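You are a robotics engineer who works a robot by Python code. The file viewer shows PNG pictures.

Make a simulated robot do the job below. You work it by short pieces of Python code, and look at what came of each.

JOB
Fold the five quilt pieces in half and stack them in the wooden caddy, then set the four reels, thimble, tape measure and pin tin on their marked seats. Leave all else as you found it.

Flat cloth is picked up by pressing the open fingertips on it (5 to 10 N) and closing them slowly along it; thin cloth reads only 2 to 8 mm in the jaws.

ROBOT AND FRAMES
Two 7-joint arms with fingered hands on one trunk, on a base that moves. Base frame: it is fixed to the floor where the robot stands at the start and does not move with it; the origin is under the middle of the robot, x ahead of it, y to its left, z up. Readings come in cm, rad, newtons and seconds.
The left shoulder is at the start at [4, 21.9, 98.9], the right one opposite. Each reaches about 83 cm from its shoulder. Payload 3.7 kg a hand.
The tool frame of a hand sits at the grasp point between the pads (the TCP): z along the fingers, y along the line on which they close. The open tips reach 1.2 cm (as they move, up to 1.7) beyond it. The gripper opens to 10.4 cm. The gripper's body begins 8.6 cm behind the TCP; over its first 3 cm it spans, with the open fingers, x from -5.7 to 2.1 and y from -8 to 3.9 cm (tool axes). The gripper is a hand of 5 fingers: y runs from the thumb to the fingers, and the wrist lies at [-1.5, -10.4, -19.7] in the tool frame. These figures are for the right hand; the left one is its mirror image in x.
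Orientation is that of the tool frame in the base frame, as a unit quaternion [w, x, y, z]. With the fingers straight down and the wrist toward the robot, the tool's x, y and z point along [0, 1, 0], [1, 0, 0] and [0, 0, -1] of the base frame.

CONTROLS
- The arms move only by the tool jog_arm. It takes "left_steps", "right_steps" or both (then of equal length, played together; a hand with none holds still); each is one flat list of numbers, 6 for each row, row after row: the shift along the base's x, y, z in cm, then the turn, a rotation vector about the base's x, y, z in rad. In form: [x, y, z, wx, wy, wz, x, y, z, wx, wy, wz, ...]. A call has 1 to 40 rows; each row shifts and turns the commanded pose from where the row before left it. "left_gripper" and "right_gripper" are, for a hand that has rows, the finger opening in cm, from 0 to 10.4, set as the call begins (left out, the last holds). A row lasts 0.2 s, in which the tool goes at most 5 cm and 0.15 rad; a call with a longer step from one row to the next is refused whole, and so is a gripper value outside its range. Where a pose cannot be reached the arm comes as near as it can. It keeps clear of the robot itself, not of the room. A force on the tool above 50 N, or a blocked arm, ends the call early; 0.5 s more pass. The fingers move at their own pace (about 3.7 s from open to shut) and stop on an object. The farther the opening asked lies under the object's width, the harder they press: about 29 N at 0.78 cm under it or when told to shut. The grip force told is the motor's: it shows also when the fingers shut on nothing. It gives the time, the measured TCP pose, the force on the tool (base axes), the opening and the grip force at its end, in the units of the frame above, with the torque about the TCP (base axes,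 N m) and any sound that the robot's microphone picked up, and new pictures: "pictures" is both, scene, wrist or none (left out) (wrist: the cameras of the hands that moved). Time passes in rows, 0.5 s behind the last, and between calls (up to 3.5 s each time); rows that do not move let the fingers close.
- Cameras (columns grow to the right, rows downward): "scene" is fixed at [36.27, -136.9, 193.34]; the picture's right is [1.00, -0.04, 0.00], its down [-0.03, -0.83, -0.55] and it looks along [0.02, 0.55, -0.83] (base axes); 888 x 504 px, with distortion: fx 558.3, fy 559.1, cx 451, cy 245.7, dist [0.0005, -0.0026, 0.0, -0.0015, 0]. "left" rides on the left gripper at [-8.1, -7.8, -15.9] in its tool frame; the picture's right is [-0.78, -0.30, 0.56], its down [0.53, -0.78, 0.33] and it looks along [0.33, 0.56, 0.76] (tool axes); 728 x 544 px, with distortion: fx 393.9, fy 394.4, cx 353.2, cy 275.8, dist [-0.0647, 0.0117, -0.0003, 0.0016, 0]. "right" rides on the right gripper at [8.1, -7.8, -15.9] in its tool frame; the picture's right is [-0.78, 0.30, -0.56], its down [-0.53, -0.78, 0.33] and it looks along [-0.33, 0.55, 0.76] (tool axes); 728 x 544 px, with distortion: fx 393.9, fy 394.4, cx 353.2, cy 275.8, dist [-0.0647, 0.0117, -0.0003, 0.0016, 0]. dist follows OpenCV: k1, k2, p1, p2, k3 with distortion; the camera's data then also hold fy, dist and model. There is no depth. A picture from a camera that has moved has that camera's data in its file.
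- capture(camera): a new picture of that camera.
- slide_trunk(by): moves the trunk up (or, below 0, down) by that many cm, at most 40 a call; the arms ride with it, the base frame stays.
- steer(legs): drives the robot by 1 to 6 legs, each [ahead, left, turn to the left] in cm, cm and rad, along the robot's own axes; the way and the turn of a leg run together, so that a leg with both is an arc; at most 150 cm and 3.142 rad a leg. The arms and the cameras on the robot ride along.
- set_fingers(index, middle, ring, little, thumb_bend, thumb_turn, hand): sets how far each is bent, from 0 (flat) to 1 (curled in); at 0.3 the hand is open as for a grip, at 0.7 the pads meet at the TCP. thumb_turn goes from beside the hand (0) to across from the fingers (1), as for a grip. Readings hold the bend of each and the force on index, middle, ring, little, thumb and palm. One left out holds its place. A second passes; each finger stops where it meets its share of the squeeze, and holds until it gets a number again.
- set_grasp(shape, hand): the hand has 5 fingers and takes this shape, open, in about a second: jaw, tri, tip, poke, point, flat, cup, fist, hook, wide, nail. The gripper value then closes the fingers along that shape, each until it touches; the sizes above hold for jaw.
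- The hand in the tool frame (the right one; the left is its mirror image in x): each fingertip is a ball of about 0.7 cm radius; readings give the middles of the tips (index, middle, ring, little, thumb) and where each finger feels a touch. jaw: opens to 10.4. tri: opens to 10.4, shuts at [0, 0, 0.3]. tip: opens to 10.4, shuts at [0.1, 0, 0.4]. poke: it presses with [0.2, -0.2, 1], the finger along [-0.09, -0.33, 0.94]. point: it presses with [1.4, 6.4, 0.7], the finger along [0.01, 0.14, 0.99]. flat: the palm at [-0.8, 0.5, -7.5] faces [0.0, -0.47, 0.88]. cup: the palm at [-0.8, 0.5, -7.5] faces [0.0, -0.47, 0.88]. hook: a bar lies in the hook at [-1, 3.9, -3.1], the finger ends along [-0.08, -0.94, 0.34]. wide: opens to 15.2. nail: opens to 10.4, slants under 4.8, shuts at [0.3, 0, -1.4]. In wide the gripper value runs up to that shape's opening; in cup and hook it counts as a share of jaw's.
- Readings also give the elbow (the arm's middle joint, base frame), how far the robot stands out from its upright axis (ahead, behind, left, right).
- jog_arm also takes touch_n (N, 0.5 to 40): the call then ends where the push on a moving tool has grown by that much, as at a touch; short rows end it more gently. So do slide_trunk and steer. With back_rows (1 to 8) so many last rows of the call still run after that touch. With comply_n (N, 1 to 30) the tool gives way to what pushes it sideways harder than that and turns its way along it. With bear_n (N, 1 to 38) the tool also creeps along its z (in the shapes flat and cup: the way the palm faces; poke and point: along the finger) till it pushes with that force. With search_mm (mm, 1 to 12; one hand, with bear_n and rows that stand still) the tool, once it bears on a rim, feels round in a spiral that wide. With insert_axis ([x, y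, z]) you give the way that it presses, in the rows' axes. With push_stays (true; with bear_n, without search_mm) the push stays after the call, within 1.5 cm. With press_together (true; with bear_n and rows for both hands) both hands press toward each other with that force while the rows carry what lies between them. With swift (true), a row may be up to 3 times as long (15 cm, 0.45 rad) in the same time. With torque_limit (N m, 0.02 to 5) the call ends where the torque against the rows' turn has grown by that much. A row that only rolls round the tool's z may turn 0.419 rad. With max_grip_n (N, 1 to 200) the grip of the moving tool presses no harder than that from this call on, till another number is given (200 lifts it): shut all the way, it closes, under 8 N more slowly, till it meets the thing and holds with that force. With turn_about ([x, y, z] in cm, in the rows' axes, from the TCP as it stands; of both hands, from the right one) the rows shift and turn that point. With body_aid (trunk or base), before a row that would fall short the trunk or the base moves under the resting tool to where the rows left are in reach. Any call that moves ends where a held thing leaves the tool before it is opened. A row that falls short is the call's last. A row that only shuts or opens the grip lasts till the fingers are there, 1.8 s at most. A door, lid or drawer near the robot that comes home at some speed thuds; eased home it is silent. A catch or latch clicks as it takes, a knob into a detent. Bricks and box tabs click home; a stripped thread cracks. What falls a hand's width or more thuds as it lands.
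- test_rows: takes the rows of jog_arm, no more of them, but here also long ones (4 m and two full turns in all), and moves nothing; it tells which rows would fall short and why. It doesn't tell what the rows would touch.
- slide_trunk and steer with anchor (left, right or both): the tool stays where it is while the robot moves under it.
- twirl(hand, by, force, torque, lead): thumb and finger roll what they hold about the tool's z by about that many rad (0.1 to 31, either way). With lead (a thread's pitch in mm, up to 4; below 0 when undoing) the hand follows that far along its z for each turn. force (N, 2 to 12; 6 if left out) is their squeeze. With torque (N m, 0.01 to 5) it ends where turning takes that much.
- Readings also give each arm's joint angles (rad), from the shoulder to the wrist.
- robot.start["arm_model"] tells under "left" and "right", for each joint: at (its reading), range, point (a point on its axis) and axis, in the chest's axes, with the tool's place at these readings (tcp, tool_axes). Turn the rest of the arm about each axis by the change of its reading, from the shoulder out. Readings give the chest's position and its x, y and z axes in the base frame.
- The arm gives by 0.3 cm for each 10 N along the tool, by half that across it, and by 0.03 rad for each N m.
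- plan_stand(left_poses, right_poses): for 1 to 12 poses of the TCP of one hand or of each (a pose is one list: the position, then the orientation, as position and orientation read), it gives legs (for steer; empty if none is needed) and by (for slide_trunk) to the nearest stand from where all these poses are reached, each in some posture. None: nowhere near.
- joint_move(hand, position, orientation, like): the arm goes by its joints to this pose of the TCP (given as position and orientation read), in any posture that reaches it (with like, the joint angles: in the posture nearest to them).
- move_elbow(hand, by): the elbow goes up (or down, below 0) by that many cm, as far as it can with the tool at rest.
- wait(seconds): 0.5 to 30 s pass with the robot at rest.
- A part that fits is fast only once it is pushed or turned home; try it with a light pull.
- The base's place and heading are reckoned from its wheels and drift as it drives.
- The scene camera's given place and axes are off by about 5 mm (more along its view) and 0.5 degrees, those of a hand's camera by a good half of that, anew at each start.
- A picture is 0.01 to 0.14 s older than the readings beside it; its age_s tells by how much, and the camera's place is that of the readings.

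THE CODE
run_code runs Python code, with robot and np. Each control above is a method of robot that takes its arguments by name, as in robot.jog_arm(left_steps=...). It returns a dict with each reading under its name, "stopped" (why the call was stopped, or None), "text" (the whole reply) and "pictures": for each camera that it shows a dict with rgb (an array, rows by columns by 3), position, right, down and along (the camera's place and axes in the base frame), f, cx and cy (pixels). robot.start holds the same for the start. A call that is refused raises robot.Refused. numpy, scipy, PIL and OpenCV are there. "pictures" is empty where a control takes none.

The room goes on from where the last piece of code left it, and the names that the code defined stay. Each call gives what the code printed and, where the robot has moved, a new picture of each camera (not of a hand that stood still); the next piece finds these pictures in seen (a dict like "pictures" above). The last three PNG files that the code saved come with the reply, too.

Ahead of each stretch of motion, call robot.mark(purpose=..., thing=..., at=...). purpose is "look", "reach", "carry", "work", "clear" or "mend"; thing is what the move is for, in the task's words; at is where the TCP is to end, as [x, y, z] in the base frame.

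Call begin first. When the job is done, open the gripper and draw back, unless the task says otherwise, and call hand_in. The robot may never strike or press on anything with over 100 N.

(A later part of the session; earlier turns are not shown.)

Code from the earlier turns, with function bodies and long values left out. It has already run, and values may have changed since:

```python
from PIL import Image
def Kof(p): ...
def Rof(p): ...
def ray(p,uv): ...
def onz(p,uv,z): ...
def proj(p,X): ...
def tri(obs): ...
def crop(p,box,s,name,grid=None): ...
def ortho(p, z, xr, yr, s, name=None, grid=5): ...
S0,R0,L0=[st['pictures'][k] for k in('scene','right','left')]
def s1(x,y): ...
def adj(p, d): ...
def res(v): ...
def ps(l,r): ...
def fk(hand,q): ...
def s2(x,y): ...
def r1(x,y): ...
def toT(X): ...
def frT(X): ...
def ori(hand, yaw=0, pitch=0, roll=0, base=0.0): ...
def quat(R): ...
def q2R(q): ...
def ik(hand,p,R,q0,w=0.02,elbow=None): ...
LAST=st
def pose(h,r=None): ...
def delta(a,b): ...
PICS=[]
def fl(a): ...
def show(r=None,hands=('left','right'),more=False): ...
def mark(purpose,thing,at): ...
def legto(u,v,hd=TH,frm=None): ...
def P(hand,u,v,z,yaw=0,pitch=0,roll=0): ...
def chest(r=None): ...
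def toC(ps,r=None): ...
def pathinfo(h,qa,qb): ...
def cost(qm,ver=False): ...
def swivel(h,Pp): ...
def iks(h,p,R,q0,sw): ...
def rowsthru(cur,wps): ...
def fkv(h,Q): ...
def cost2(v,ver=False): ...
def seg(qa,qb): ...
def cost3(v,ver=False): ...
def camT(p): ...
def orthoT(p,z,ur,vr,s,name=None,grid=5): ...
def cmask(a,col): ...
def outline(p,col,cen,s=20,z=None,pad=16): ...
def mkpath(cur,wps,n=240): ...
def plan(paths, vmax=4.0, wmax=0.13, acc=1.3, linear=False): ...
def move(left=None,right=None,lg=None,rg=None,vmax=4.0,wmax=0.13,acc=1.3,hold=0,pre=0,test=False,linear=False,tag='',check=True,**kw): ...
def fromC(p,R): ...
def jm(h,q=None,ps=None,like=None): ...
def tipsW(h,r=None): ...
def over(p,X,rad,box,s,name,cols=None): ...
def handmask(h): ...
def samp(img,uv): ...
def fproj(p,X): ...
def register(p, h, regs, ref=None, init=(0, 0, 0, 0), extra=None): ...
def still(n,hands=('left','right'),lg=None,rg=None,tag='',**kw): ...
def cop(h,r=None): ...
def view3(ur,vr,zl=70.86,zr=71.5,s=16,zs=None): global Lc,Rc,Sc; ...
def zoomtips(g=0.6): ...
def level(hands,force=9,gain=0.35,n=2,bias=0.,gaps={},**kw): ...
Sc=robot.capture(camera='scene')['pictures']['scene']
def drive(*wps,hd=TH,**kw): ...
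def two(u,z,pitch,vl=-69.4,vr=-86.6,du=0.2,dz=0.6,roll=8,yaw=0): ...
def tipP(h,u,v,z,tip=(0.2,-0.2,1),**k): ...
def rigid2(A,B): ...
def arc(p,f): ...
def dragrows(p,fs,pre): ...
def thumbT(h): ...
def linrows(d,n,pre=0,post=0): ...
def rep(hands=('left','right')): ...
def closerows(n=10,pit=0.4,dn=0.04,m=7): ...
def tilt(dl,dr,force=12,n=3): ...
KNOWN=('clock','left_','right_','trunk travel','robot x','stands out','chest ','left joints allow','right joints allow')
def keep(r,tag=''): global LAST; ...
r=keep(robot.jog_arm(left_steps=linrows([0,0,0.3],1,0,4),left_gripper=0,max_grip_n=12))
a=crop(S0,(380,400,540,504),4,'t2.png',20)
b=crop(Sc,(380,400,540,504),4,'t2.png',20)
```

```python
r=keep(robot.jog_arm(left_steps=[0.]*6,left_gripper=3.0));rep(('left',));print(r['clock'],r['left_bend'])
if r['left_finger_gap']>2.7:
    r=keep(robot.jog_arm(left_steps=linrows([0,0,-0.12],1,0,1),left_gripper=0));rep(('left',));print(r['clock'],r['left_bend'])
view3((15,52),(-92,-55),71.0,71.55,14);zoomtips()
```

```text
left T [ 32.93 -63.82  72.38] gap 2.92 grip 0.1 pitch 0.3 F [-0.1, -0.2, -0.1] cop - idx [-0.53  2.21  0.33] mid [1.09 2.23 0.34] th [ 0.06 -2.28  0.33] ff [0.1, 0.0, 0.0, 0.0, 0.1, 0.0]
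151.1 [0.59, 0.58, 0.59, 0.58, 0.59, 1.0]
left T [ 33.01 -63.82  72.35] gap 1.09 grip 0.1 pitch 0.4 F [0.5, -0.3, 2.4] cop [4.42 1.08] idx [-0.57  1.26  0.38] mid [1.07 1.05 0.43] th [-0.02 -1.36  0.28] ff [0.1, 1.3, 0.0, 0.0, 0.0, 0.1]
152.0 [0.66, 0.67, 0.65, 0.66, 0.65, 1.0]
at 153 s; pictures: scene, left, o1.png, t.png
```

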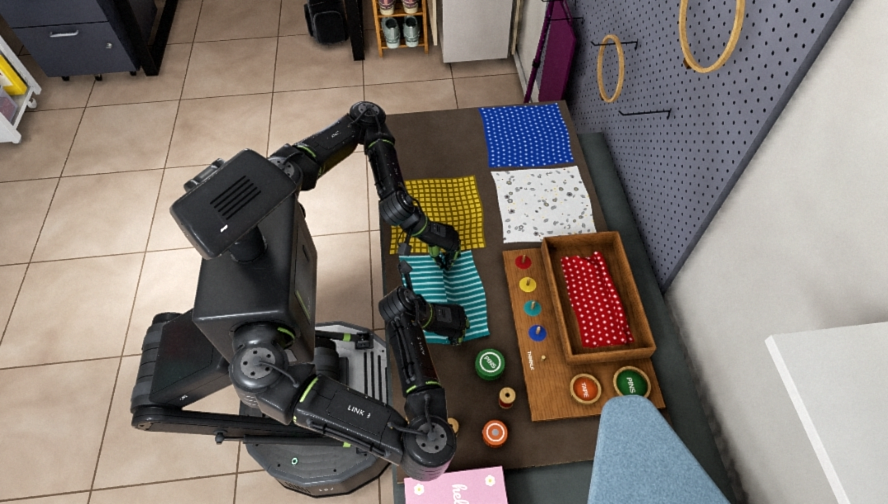

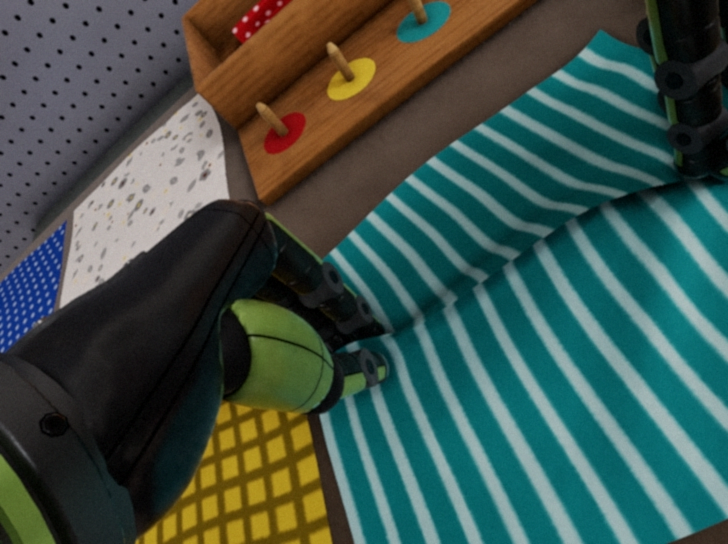

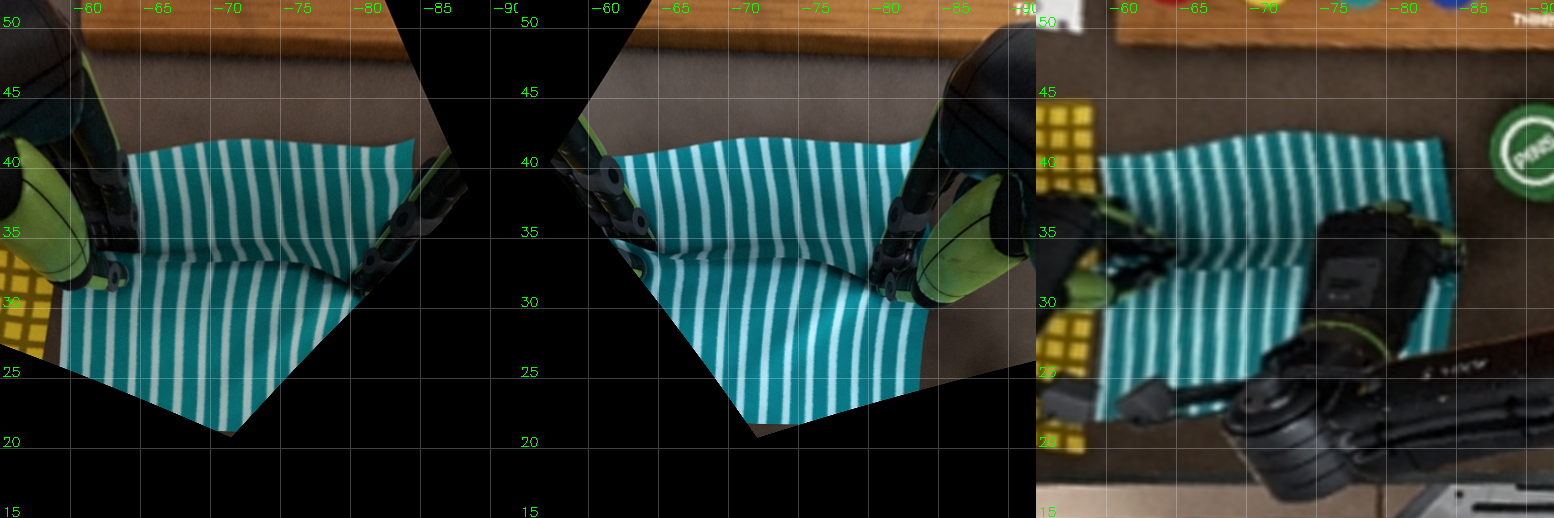

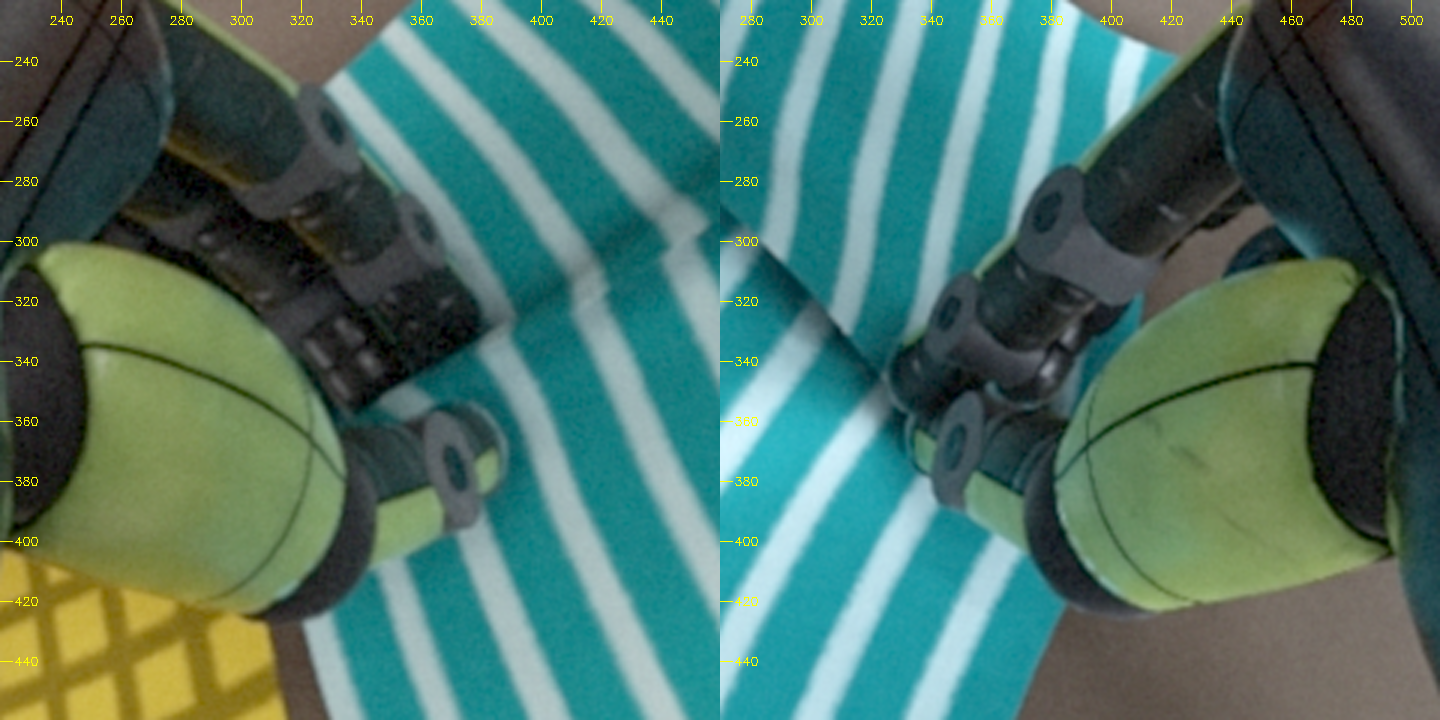

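```python
r=keep(robot.wait(seconds=0.5));rep();print(r['left_bend'])
```

```text
left T [ 33.03 -63.81  72.49] gap 0.0 grip 12.0 pitch 0.5 F [0.6, -0.2, 4.3] cop [0.76 0.  ] idx [-0.77  0.56  0.52] mid [1.11 0.33 0.58] th [-0.01 -0.89  0.41] ff [0.0, 0.6, 0.0, 0.1, 0.1, 0.0]
right T [ 31.87 -80.82  72.65] gap 0.12 grip 12.0 pitch 0.0 F [-0.9, 2.1, 9.3] cop [-0.59 -0.88] idx [ 0.61 -0.01  0.26] mid [-1.05  1.08  0.21] th [-0.17 -0.71  0.22] ff [0.0, 0.0, 0.1, 0.0, 0.0, 0.1]
[0.68, 0.71, 0.72, 0.72, 0.7, 1.0]
at 153 s; pictures: scene
```

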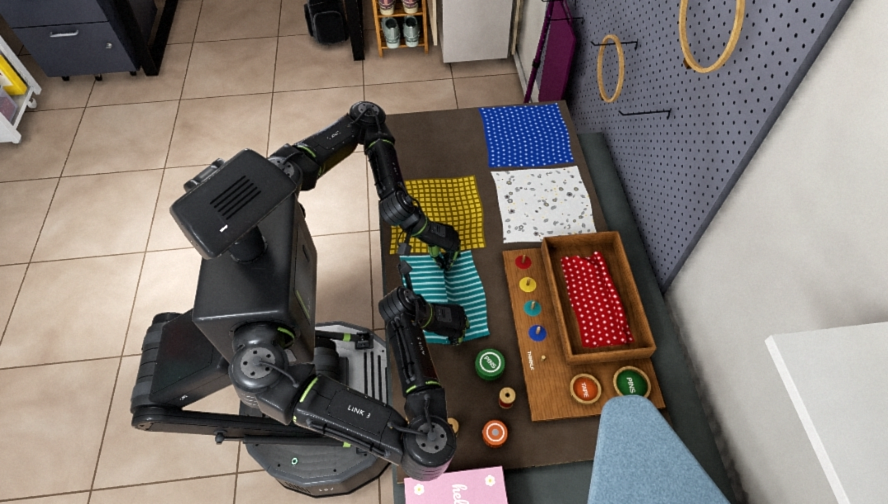

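```python
view3((15,48),(-88,-56),71.0,71.55,18);zoomtips()
```

```text
at 153 s; pictures: o1.png, t.png
```

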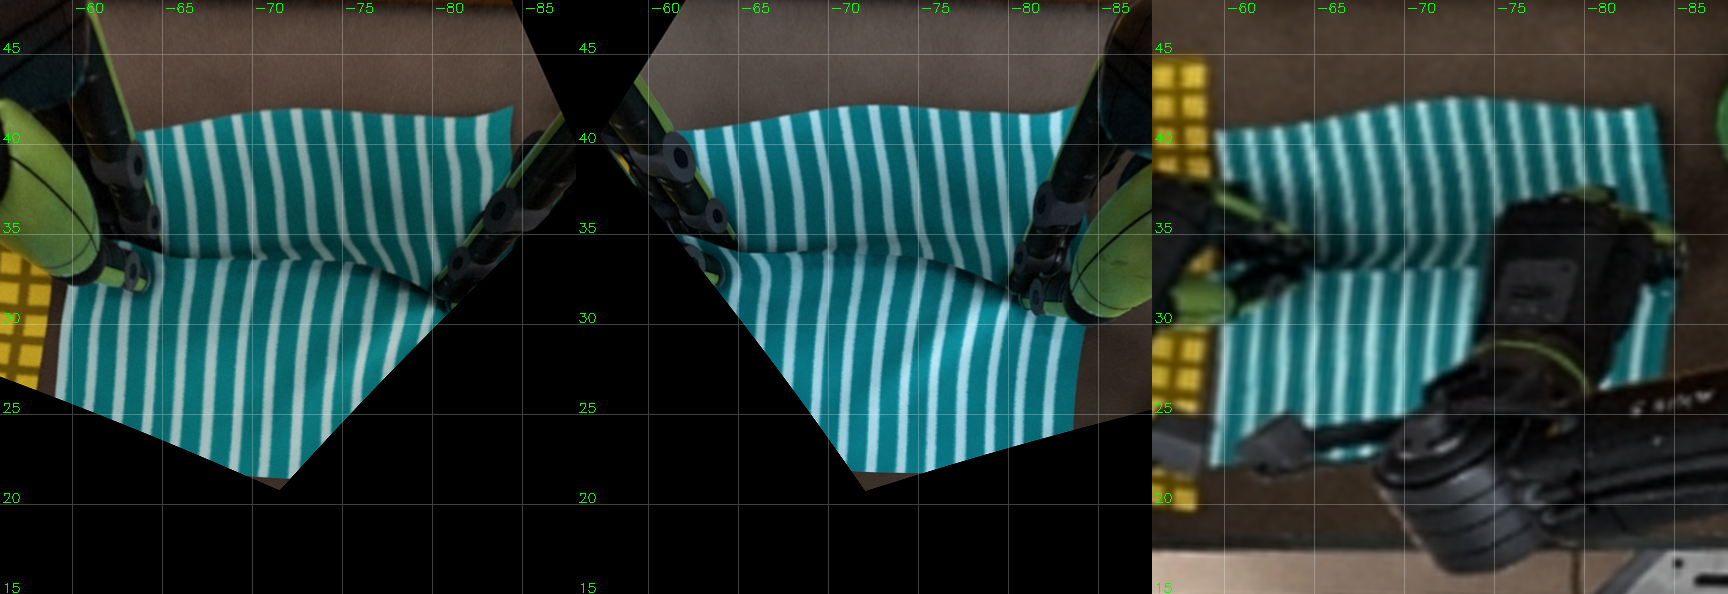

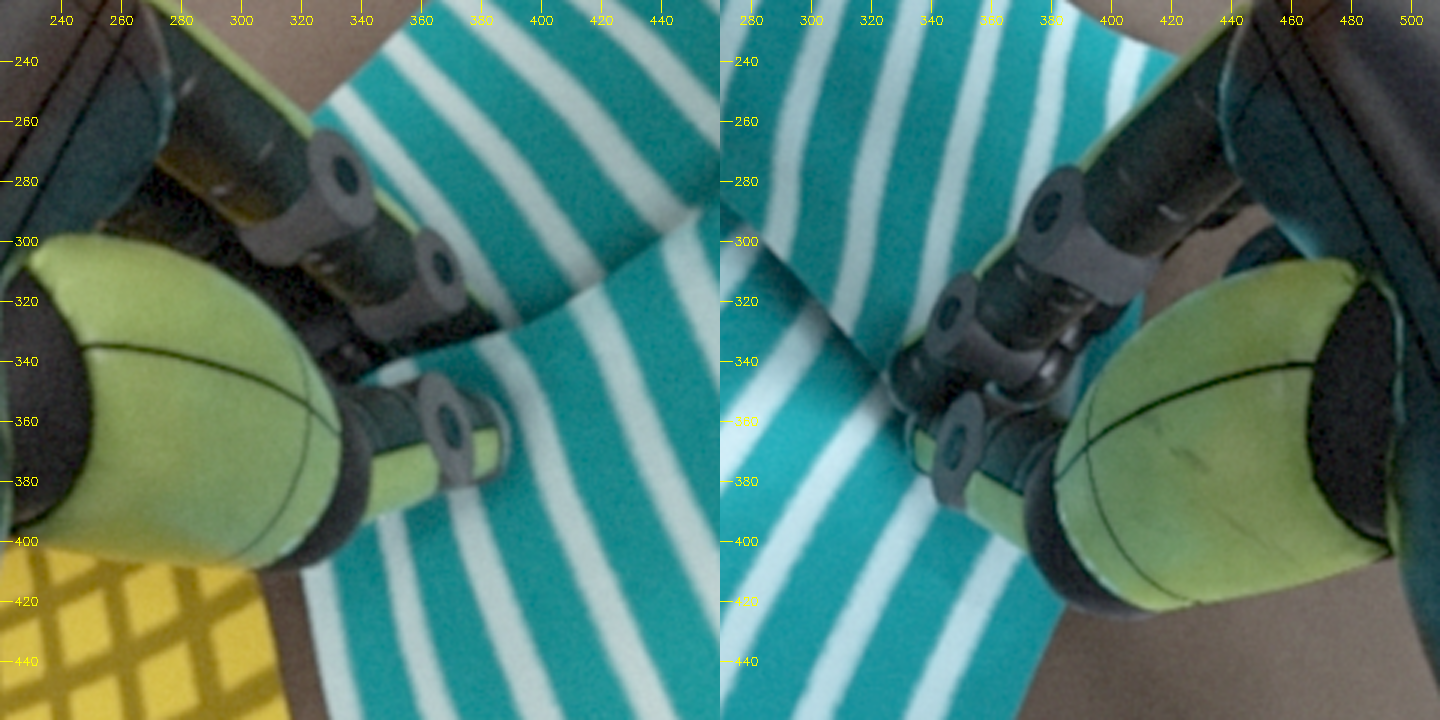

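```python
mark('mend','teal quilt piece',pose('left')[0])
rows=np.zeros((6,6));rows[0,2]=0.45;rows[1:5,:3]=frT([-1.4/4,0,0]);rows[5,3:]=frT([0,-np.radians(0.8),0])
r=keep(robot.jog_arm(left_steps=fl(rows),left_gripper=2.7));rep(('left',))
r=still(4,('left',),bear_n=8);rep(('left',))
view3((15,48),(-88,-56),71.0,71.55,18);zoomtips()
```

```text
left T [ 31.54 -63.83  72.72] gap 2.61 grip 0.2 pitch 0.8 F [-0.1, 0.2, -0.3] cop - idx [-0.61  2.11  0.4 ] mid [1.1  2.14 0.45] th [ 0.1  -2.03  0.23] ff [0.0, 0.0, 0.0, 0.0, 0.0, 0.0]
left T [ 31.52 -63.92  72.31] gap 2.73 grip 0.0 pitch 0.7 F [-1.2, 0.8, 7.5] cop [-1.95  0.01] idx [-0.61  2.11  0.4 ] mid [1.1  2.14 0.45] th [ 0.1  -2.03  0.23] ff [0.1, 0.0, 0.0, 0.0, 0.1, 0.0]
at 156 s; pictures: scene, left, o1.png, t.png
```

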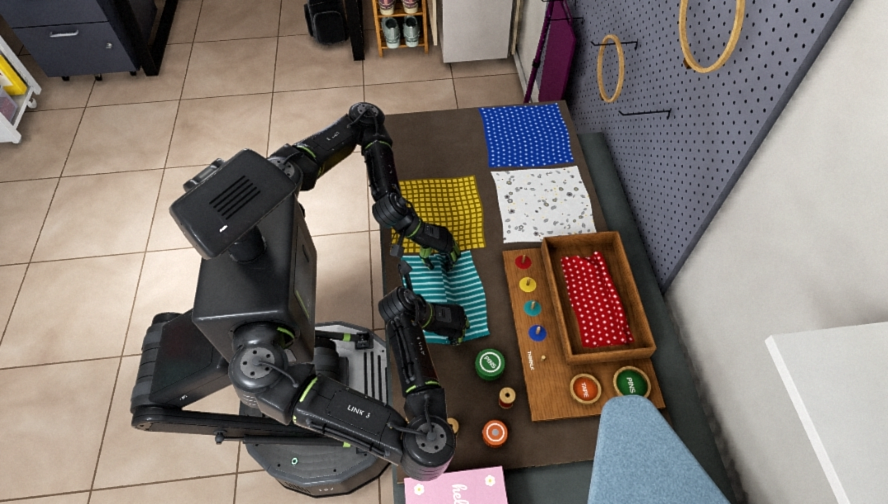

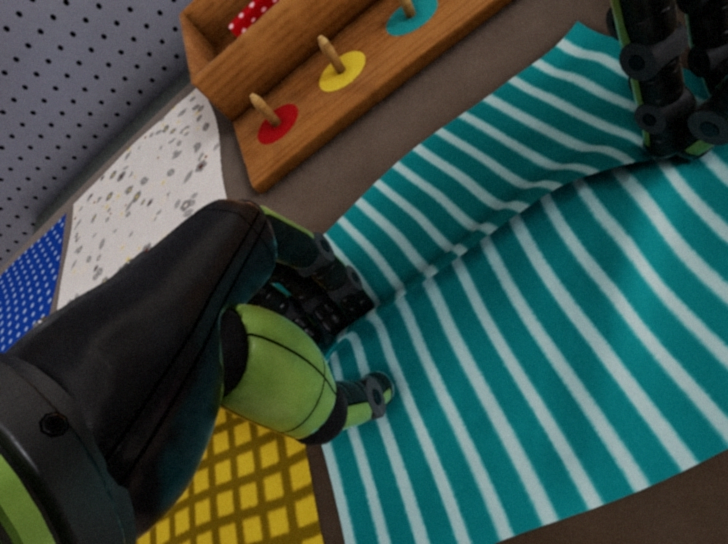

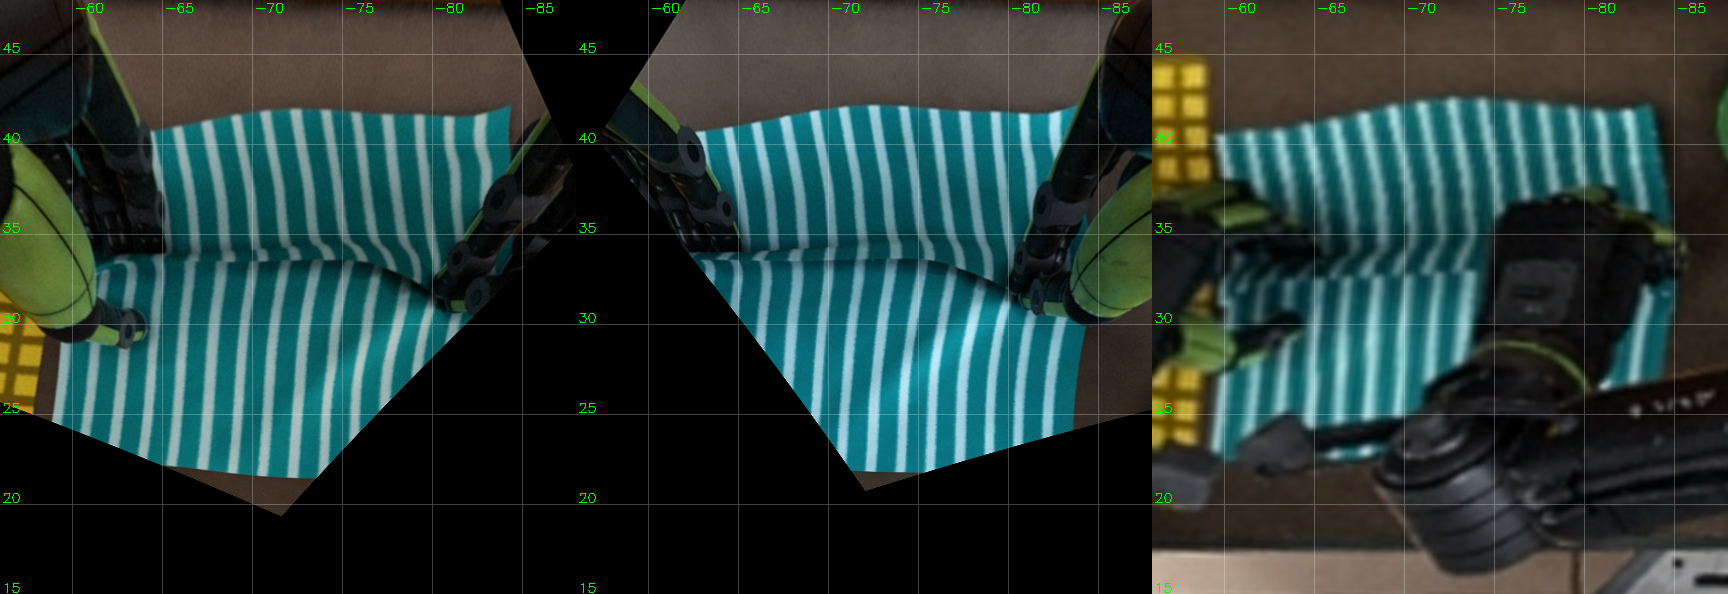

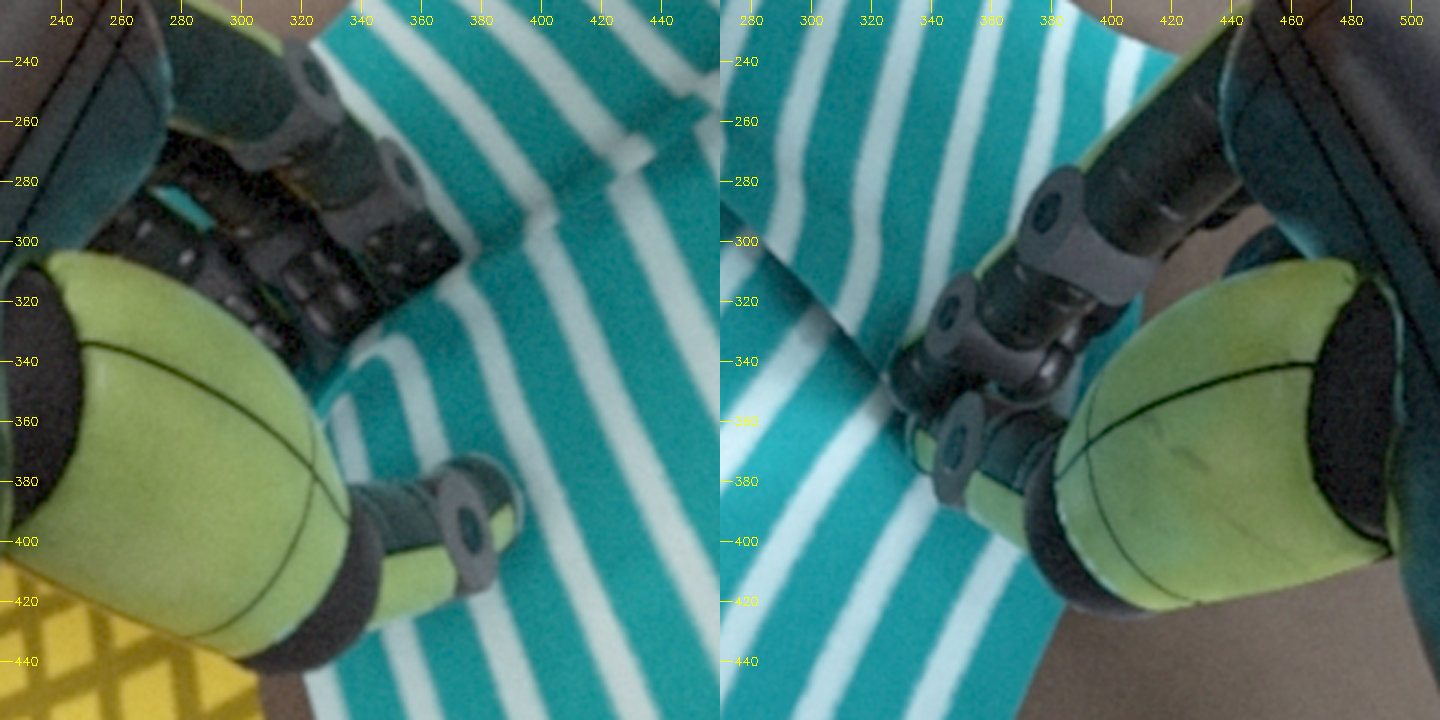

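```python
mark('work','teal quilt piece',pose('left')[0]+frT([1.3,0,0]))
r=keep(robot.jog_arm(left_steps=linrows([1.3,0,-0.05],5,0,3),left_gripper=0,bear_n=7,max_grip_n=12));rep()
view3((15,48),(-88,-56),71.0,71.55,18);zoomtips()
if r['left_finger_force']>5:
    tl=P('left',40,-64.2,87,roll=8,pitch=3,yaw=2);tr=P('right',40,-80.9,88.5,roll=8,pitch=3,yaw=2)
    mark('carry','teal quilt piece',tr[0])
    r=move(left=[P('left',33,-64,78,roll=7,pitch=1,yaw=4),P('left',35,-64.1,84,roll=8,pitch=2,yaw=3),tl],right=[P('right',32.4,-80.9,78.7,roll=7,pitch=1,yaw=0),P('right',34.8,-80.9,85,roll=8,pitch=2,yaw=1),tr],vmax=1.8,acc=0.45,check=False);show(r,more=True)
```

```text
left T [ 32.98 -63.95  72.37] gap 0.0 grip 12.2 pitch 1.2 F [1.7, 0.6, 7.5] cop [-0.59 -0.72] idx [-0.69  0.04  0.3 ] mid [0.98 0.12 0.42] th [-0.08 -1.41  0.36] ff [0.0, 0.0, 0.1, 0.0, 0.0, 0.0]
right T [ 31.88 -80.82  72.64] gap 0.12 grip 11.9 pitch 0.2 F [-0.8, 2.3, 8.7] cop [-0.09 -1.12] idx [ 0.61 -0.01  0.26] mid [-1.05  1.08  0.21] th [-0.21 -0.62  0.21] ff [0.0, 0.0, 0.0, 0.0, 0.1, 0.0]
  !! stopped in row 4 (right hand): the held thing left the tool; the commanded pose is now the measured one
STOPPED stopped in row 4 (right hand): the held thing left the tool; the commanded pose is now the measured one
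t 159.4 stopped stopped in row 4 (right hand): the held thing left the tool; the commanded pose is now the measured one base [-1.68, -76.8, 0.054] chest [-1.35, -76.8, 98.73]
  left T [ 32.9  -64.01  74.85] z [ 0.01 -0.11 -0.99] F [0.0, -0.2, -0.1] gap 0.0 grip 12.1 ff [0.0, 0.1, 0.0, 0.0, 0.1, 0.0]
     q [1.223, 0.937, -1.391, 2.407, 0.717, -1.422, 1.426] elbow [19.2, -29.3, 92.2] tips [[-0.69, 0.04, 0.3], [1.23, -0.08, 0.47], [2.69, -0.16, -0.03], [4.28, 0.16, -1.17], [-0.08, -1.41, 0.36]]
  right T [ 32.03 -81.08  75.3 ] z [ 0.    0.11 -0.99] F [0.2, 0.4, -0.3] gap 0.12 grip 12.1 ff [0.0, 0.0, 0.1, 0.0, 0.0, 0.0]
     q [1.459, 0.55, -1.621, 2.3, 0.77, -1.58, 1.792] elbow [32.47, -111.81, 95.59] tips [[0.66, 0.01, 0.22], [-1.1, 0.92, 0.19], [-2.79, 0.18, 0.0], [-4.27, 0.29, -1.26], [-0.31, -0.31, 0.11]]
at 160 s; pictures: scene, right, left, o1.png, t.png
```

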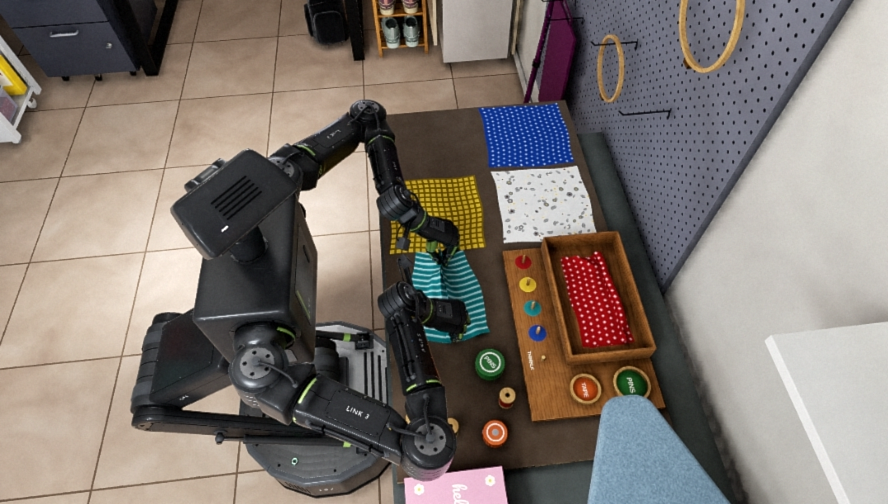

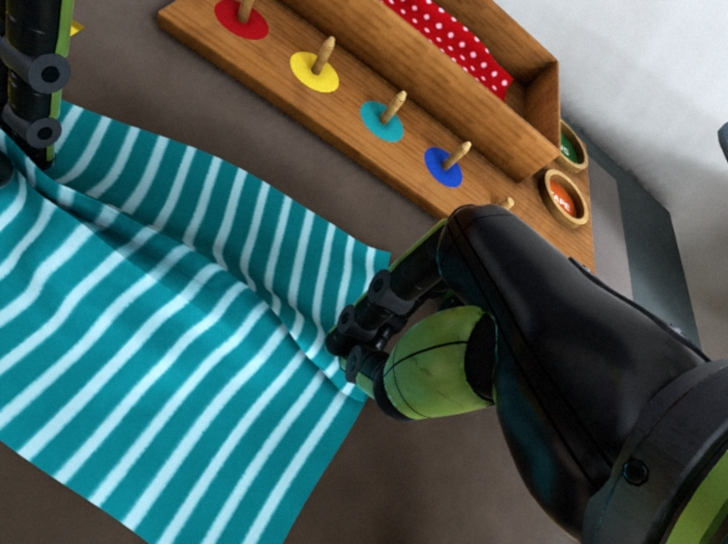

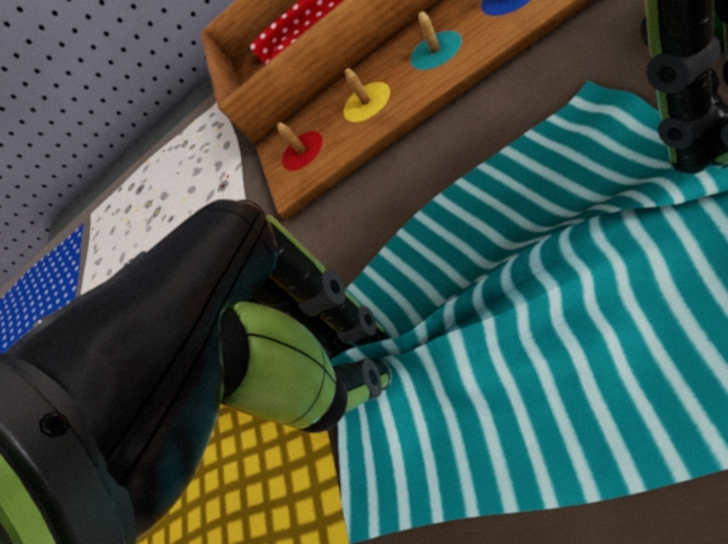

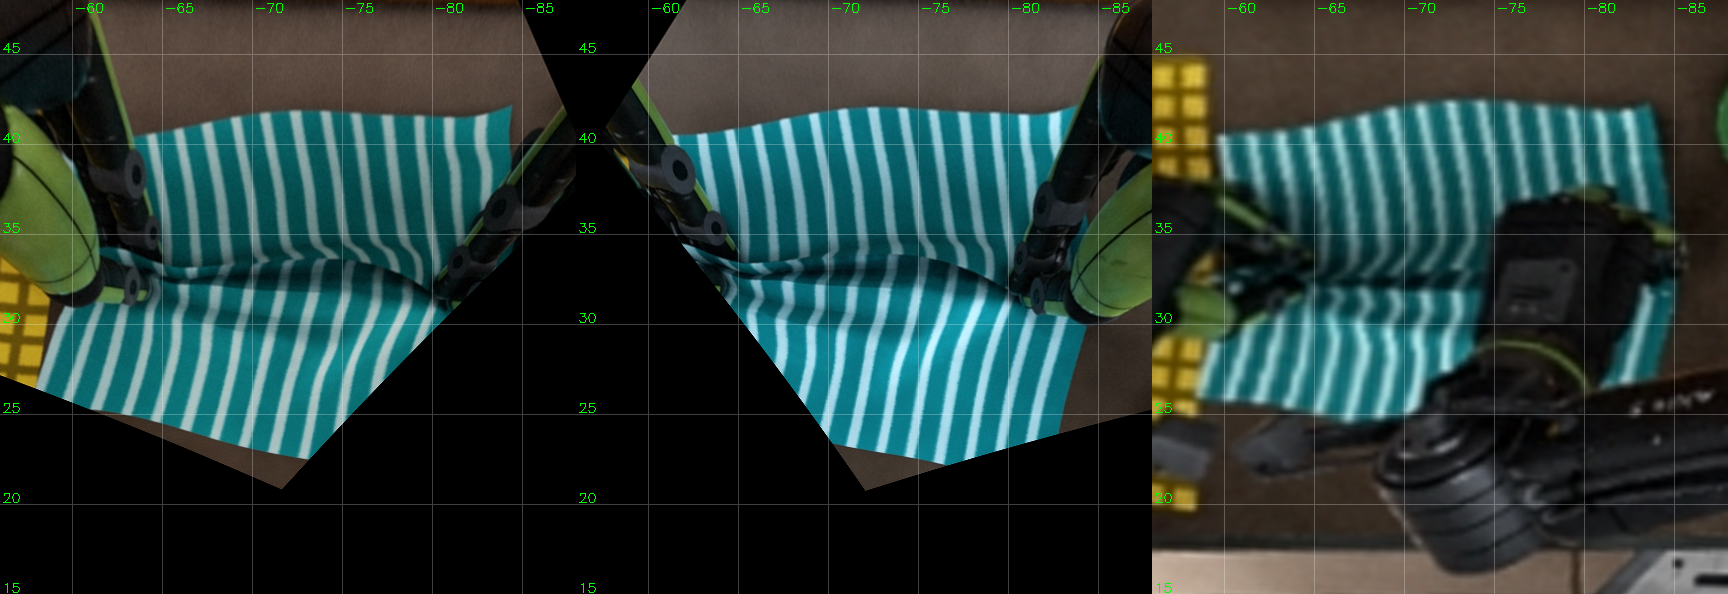

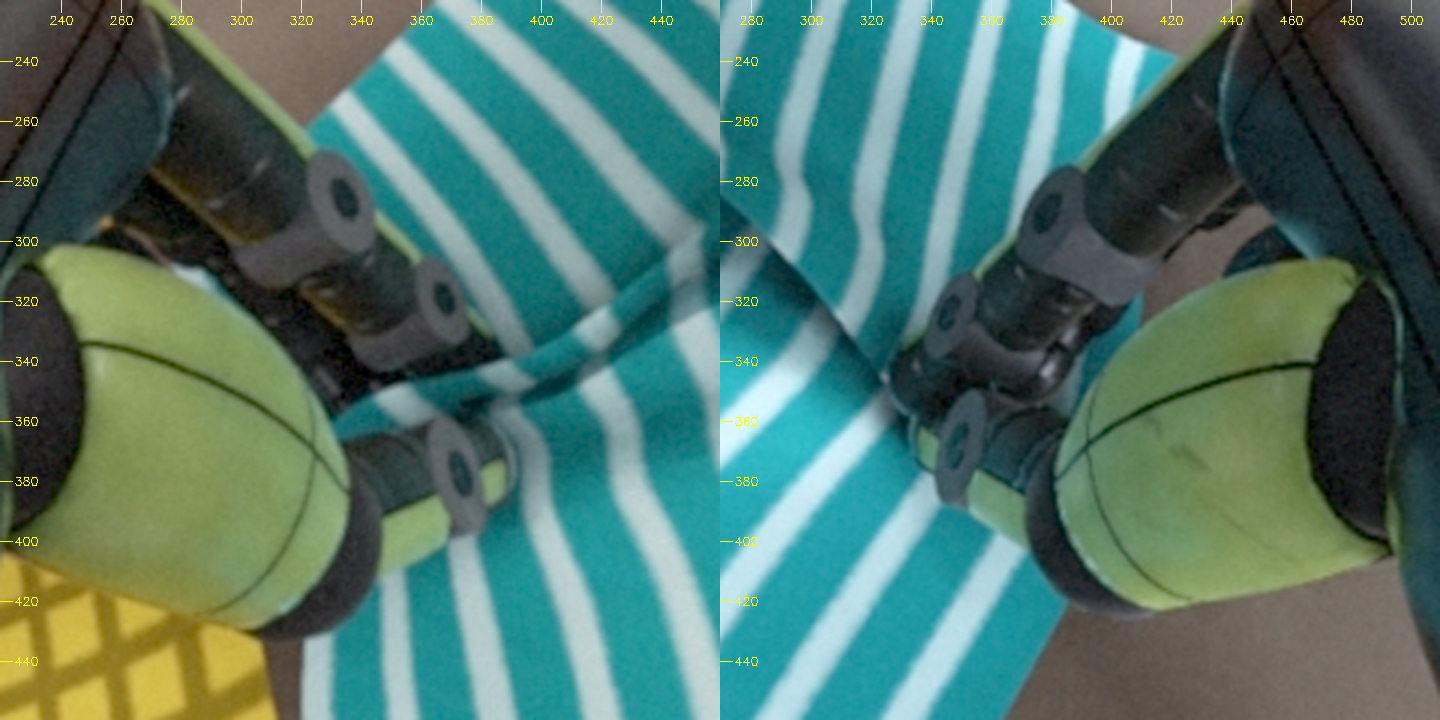

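```python
view3((15,48),(-88,-56),71.0,71.55,18);zoomtips()
crop(Sc,(400,240,510,360),8,'t2.png',20);
```

```text
at 160 s; pictures: o1.png, t.png, t2.png
```

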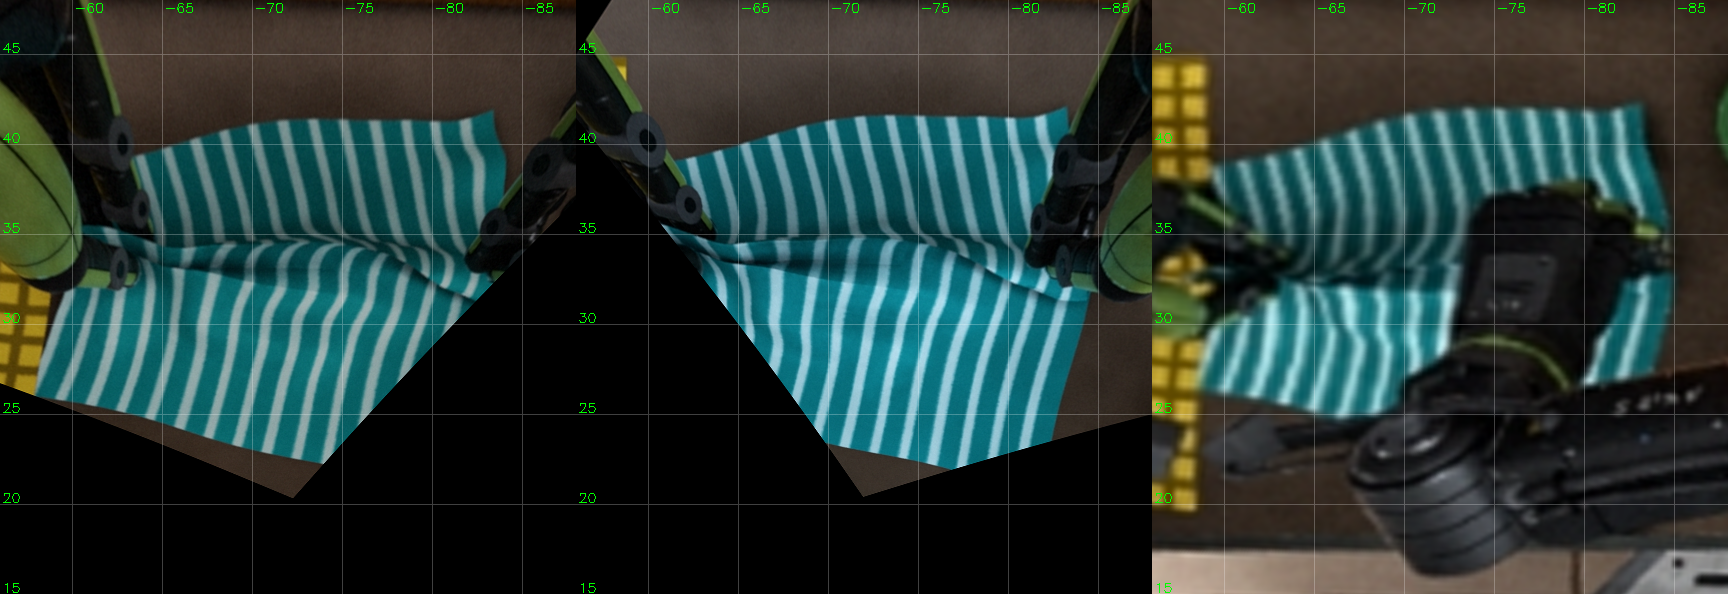

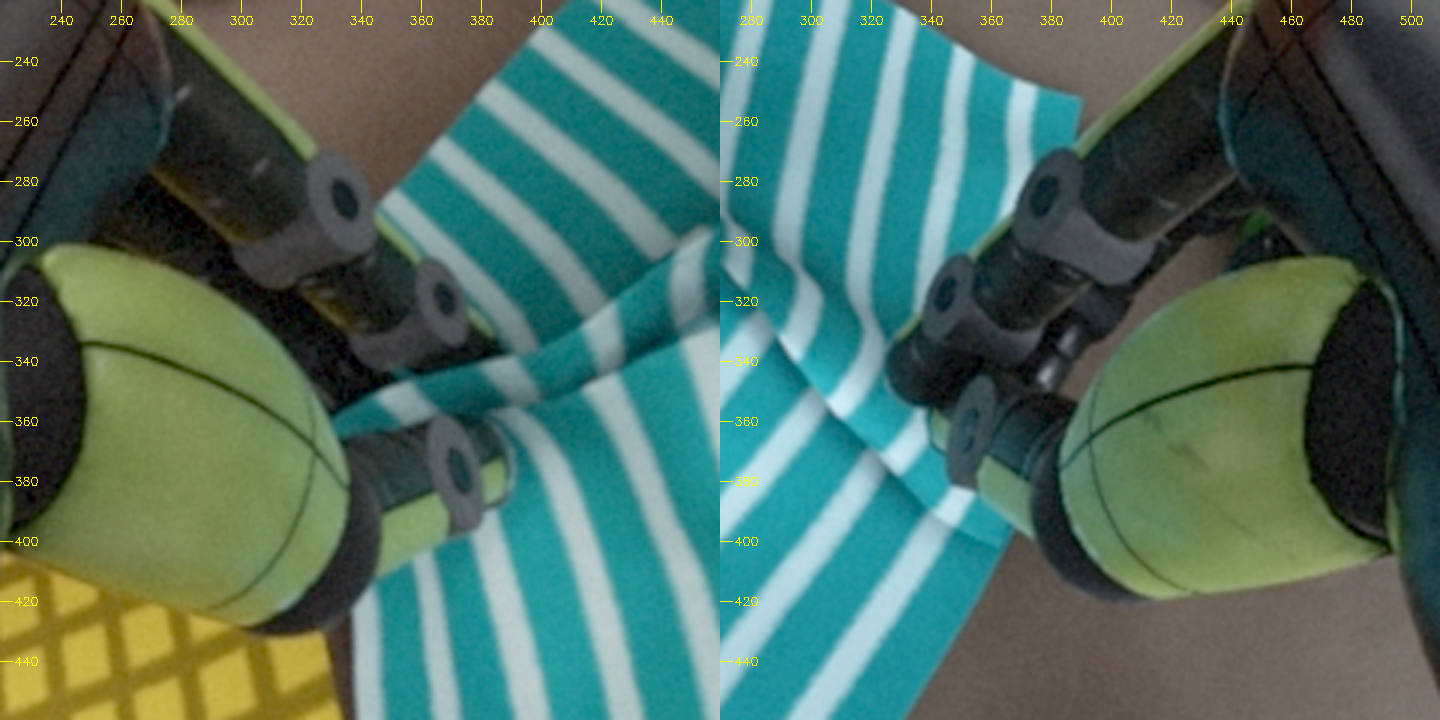

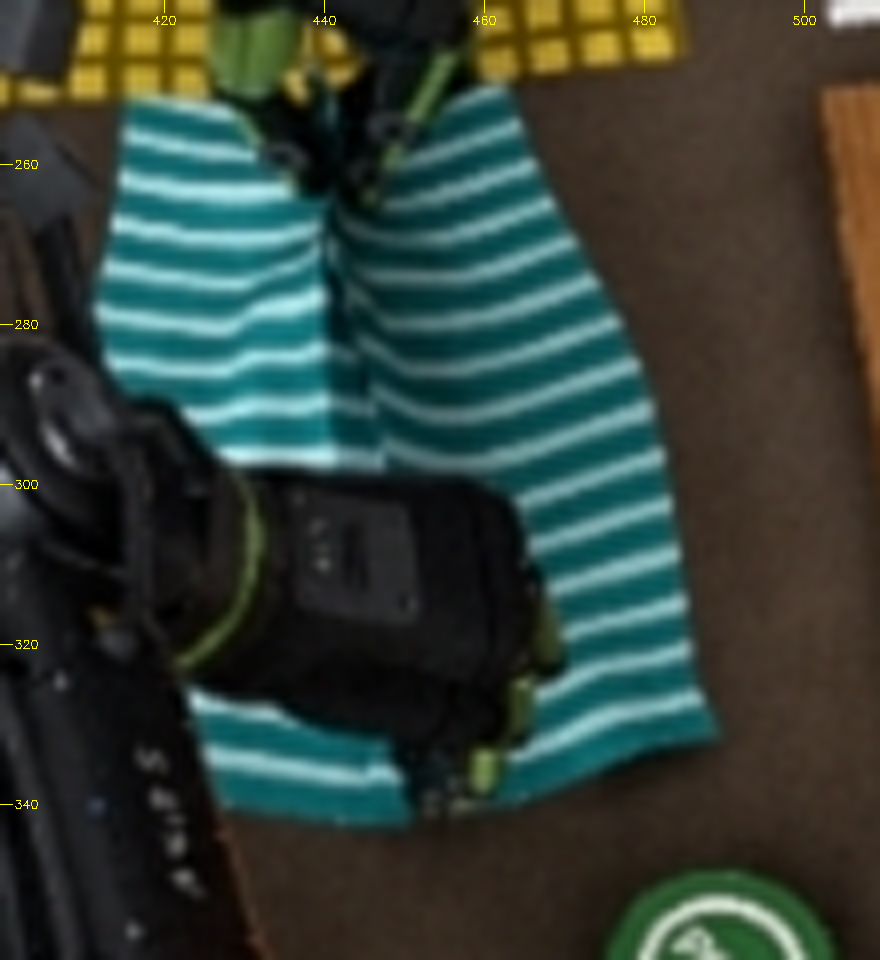

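```python
tr=P('right',31.35,-80.3,73.2,roll=6,yaw=0,pitch=0.4)
mark('mend','teal quilt piece',tr[0])
r=move(right=[tr],rg=5.2,vmax=0.8,acc=0.8,pre=7,check=False,max_grip_n=200)
mark('work','teal quilt piece',tr[0]-[0,0,.4])
r=still(5,('right',),bear_n=11);rep(('right',));print(r['right_elbow'])
```

```text
right T [ 31.44 -80.19  72.74] gap 5.26 grip 0.0 pitch 1.0 F [-0.5, -1.9, 10.7] cop [-0.57 -0.87] idx [0.62 3.3  0.46] mid [-1.12  3.38  0.31] th [ 0.07 -3.51  0.31] ff [0.0, 0.3, 0.1, 0.1, 0.1, 0.1]
[32.62, -110.79, 93.72]
at 164 s; pictures: scene, right
```

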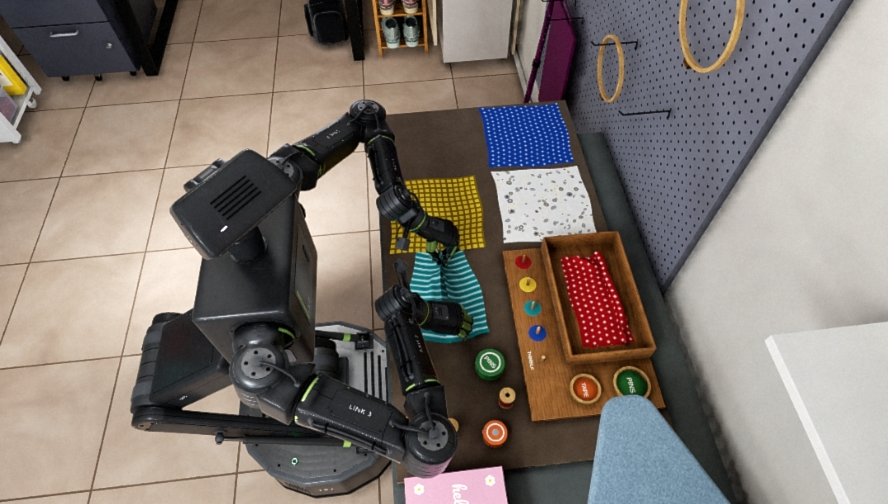

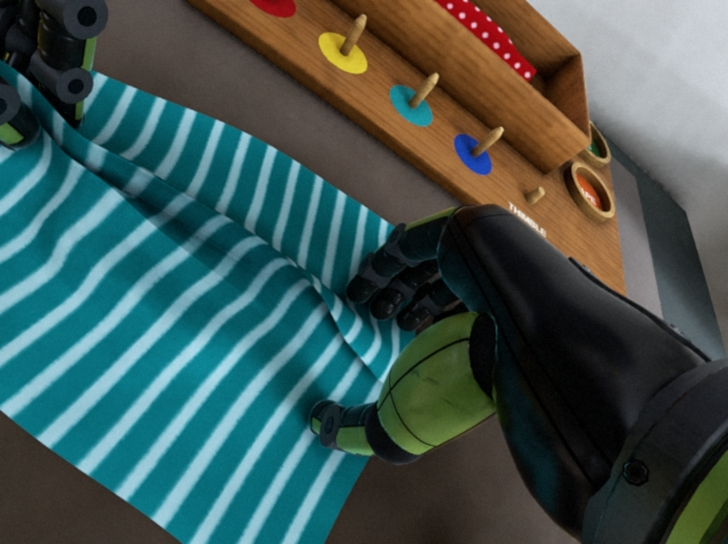

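```python
r=keep(robot.jog_arm(right_steps=closerows(6,0.1,0.02,5),right_gripper=2.2,bear_n=11));rep(('right',))
view3((15,48),(-88,-56),71.0,71.55,18);zoomtips()
```

```text
right T [ 31.61 -80.1   72.59] gap 1.13 grip 2.6 pitch 1.6 F [4.7, 0.6, 9.3] cop [-0.5  -1.55] idx [0.63 0.78 0.27] mid [-1.14  1.02  0.21] th [ 0.09 -0.65 -0.02] ff [0.0, 0.0, 0.1, 0.0, 0.0, 0.0]
at 167 s; pictures: scene, right, o1.png, t.png
```

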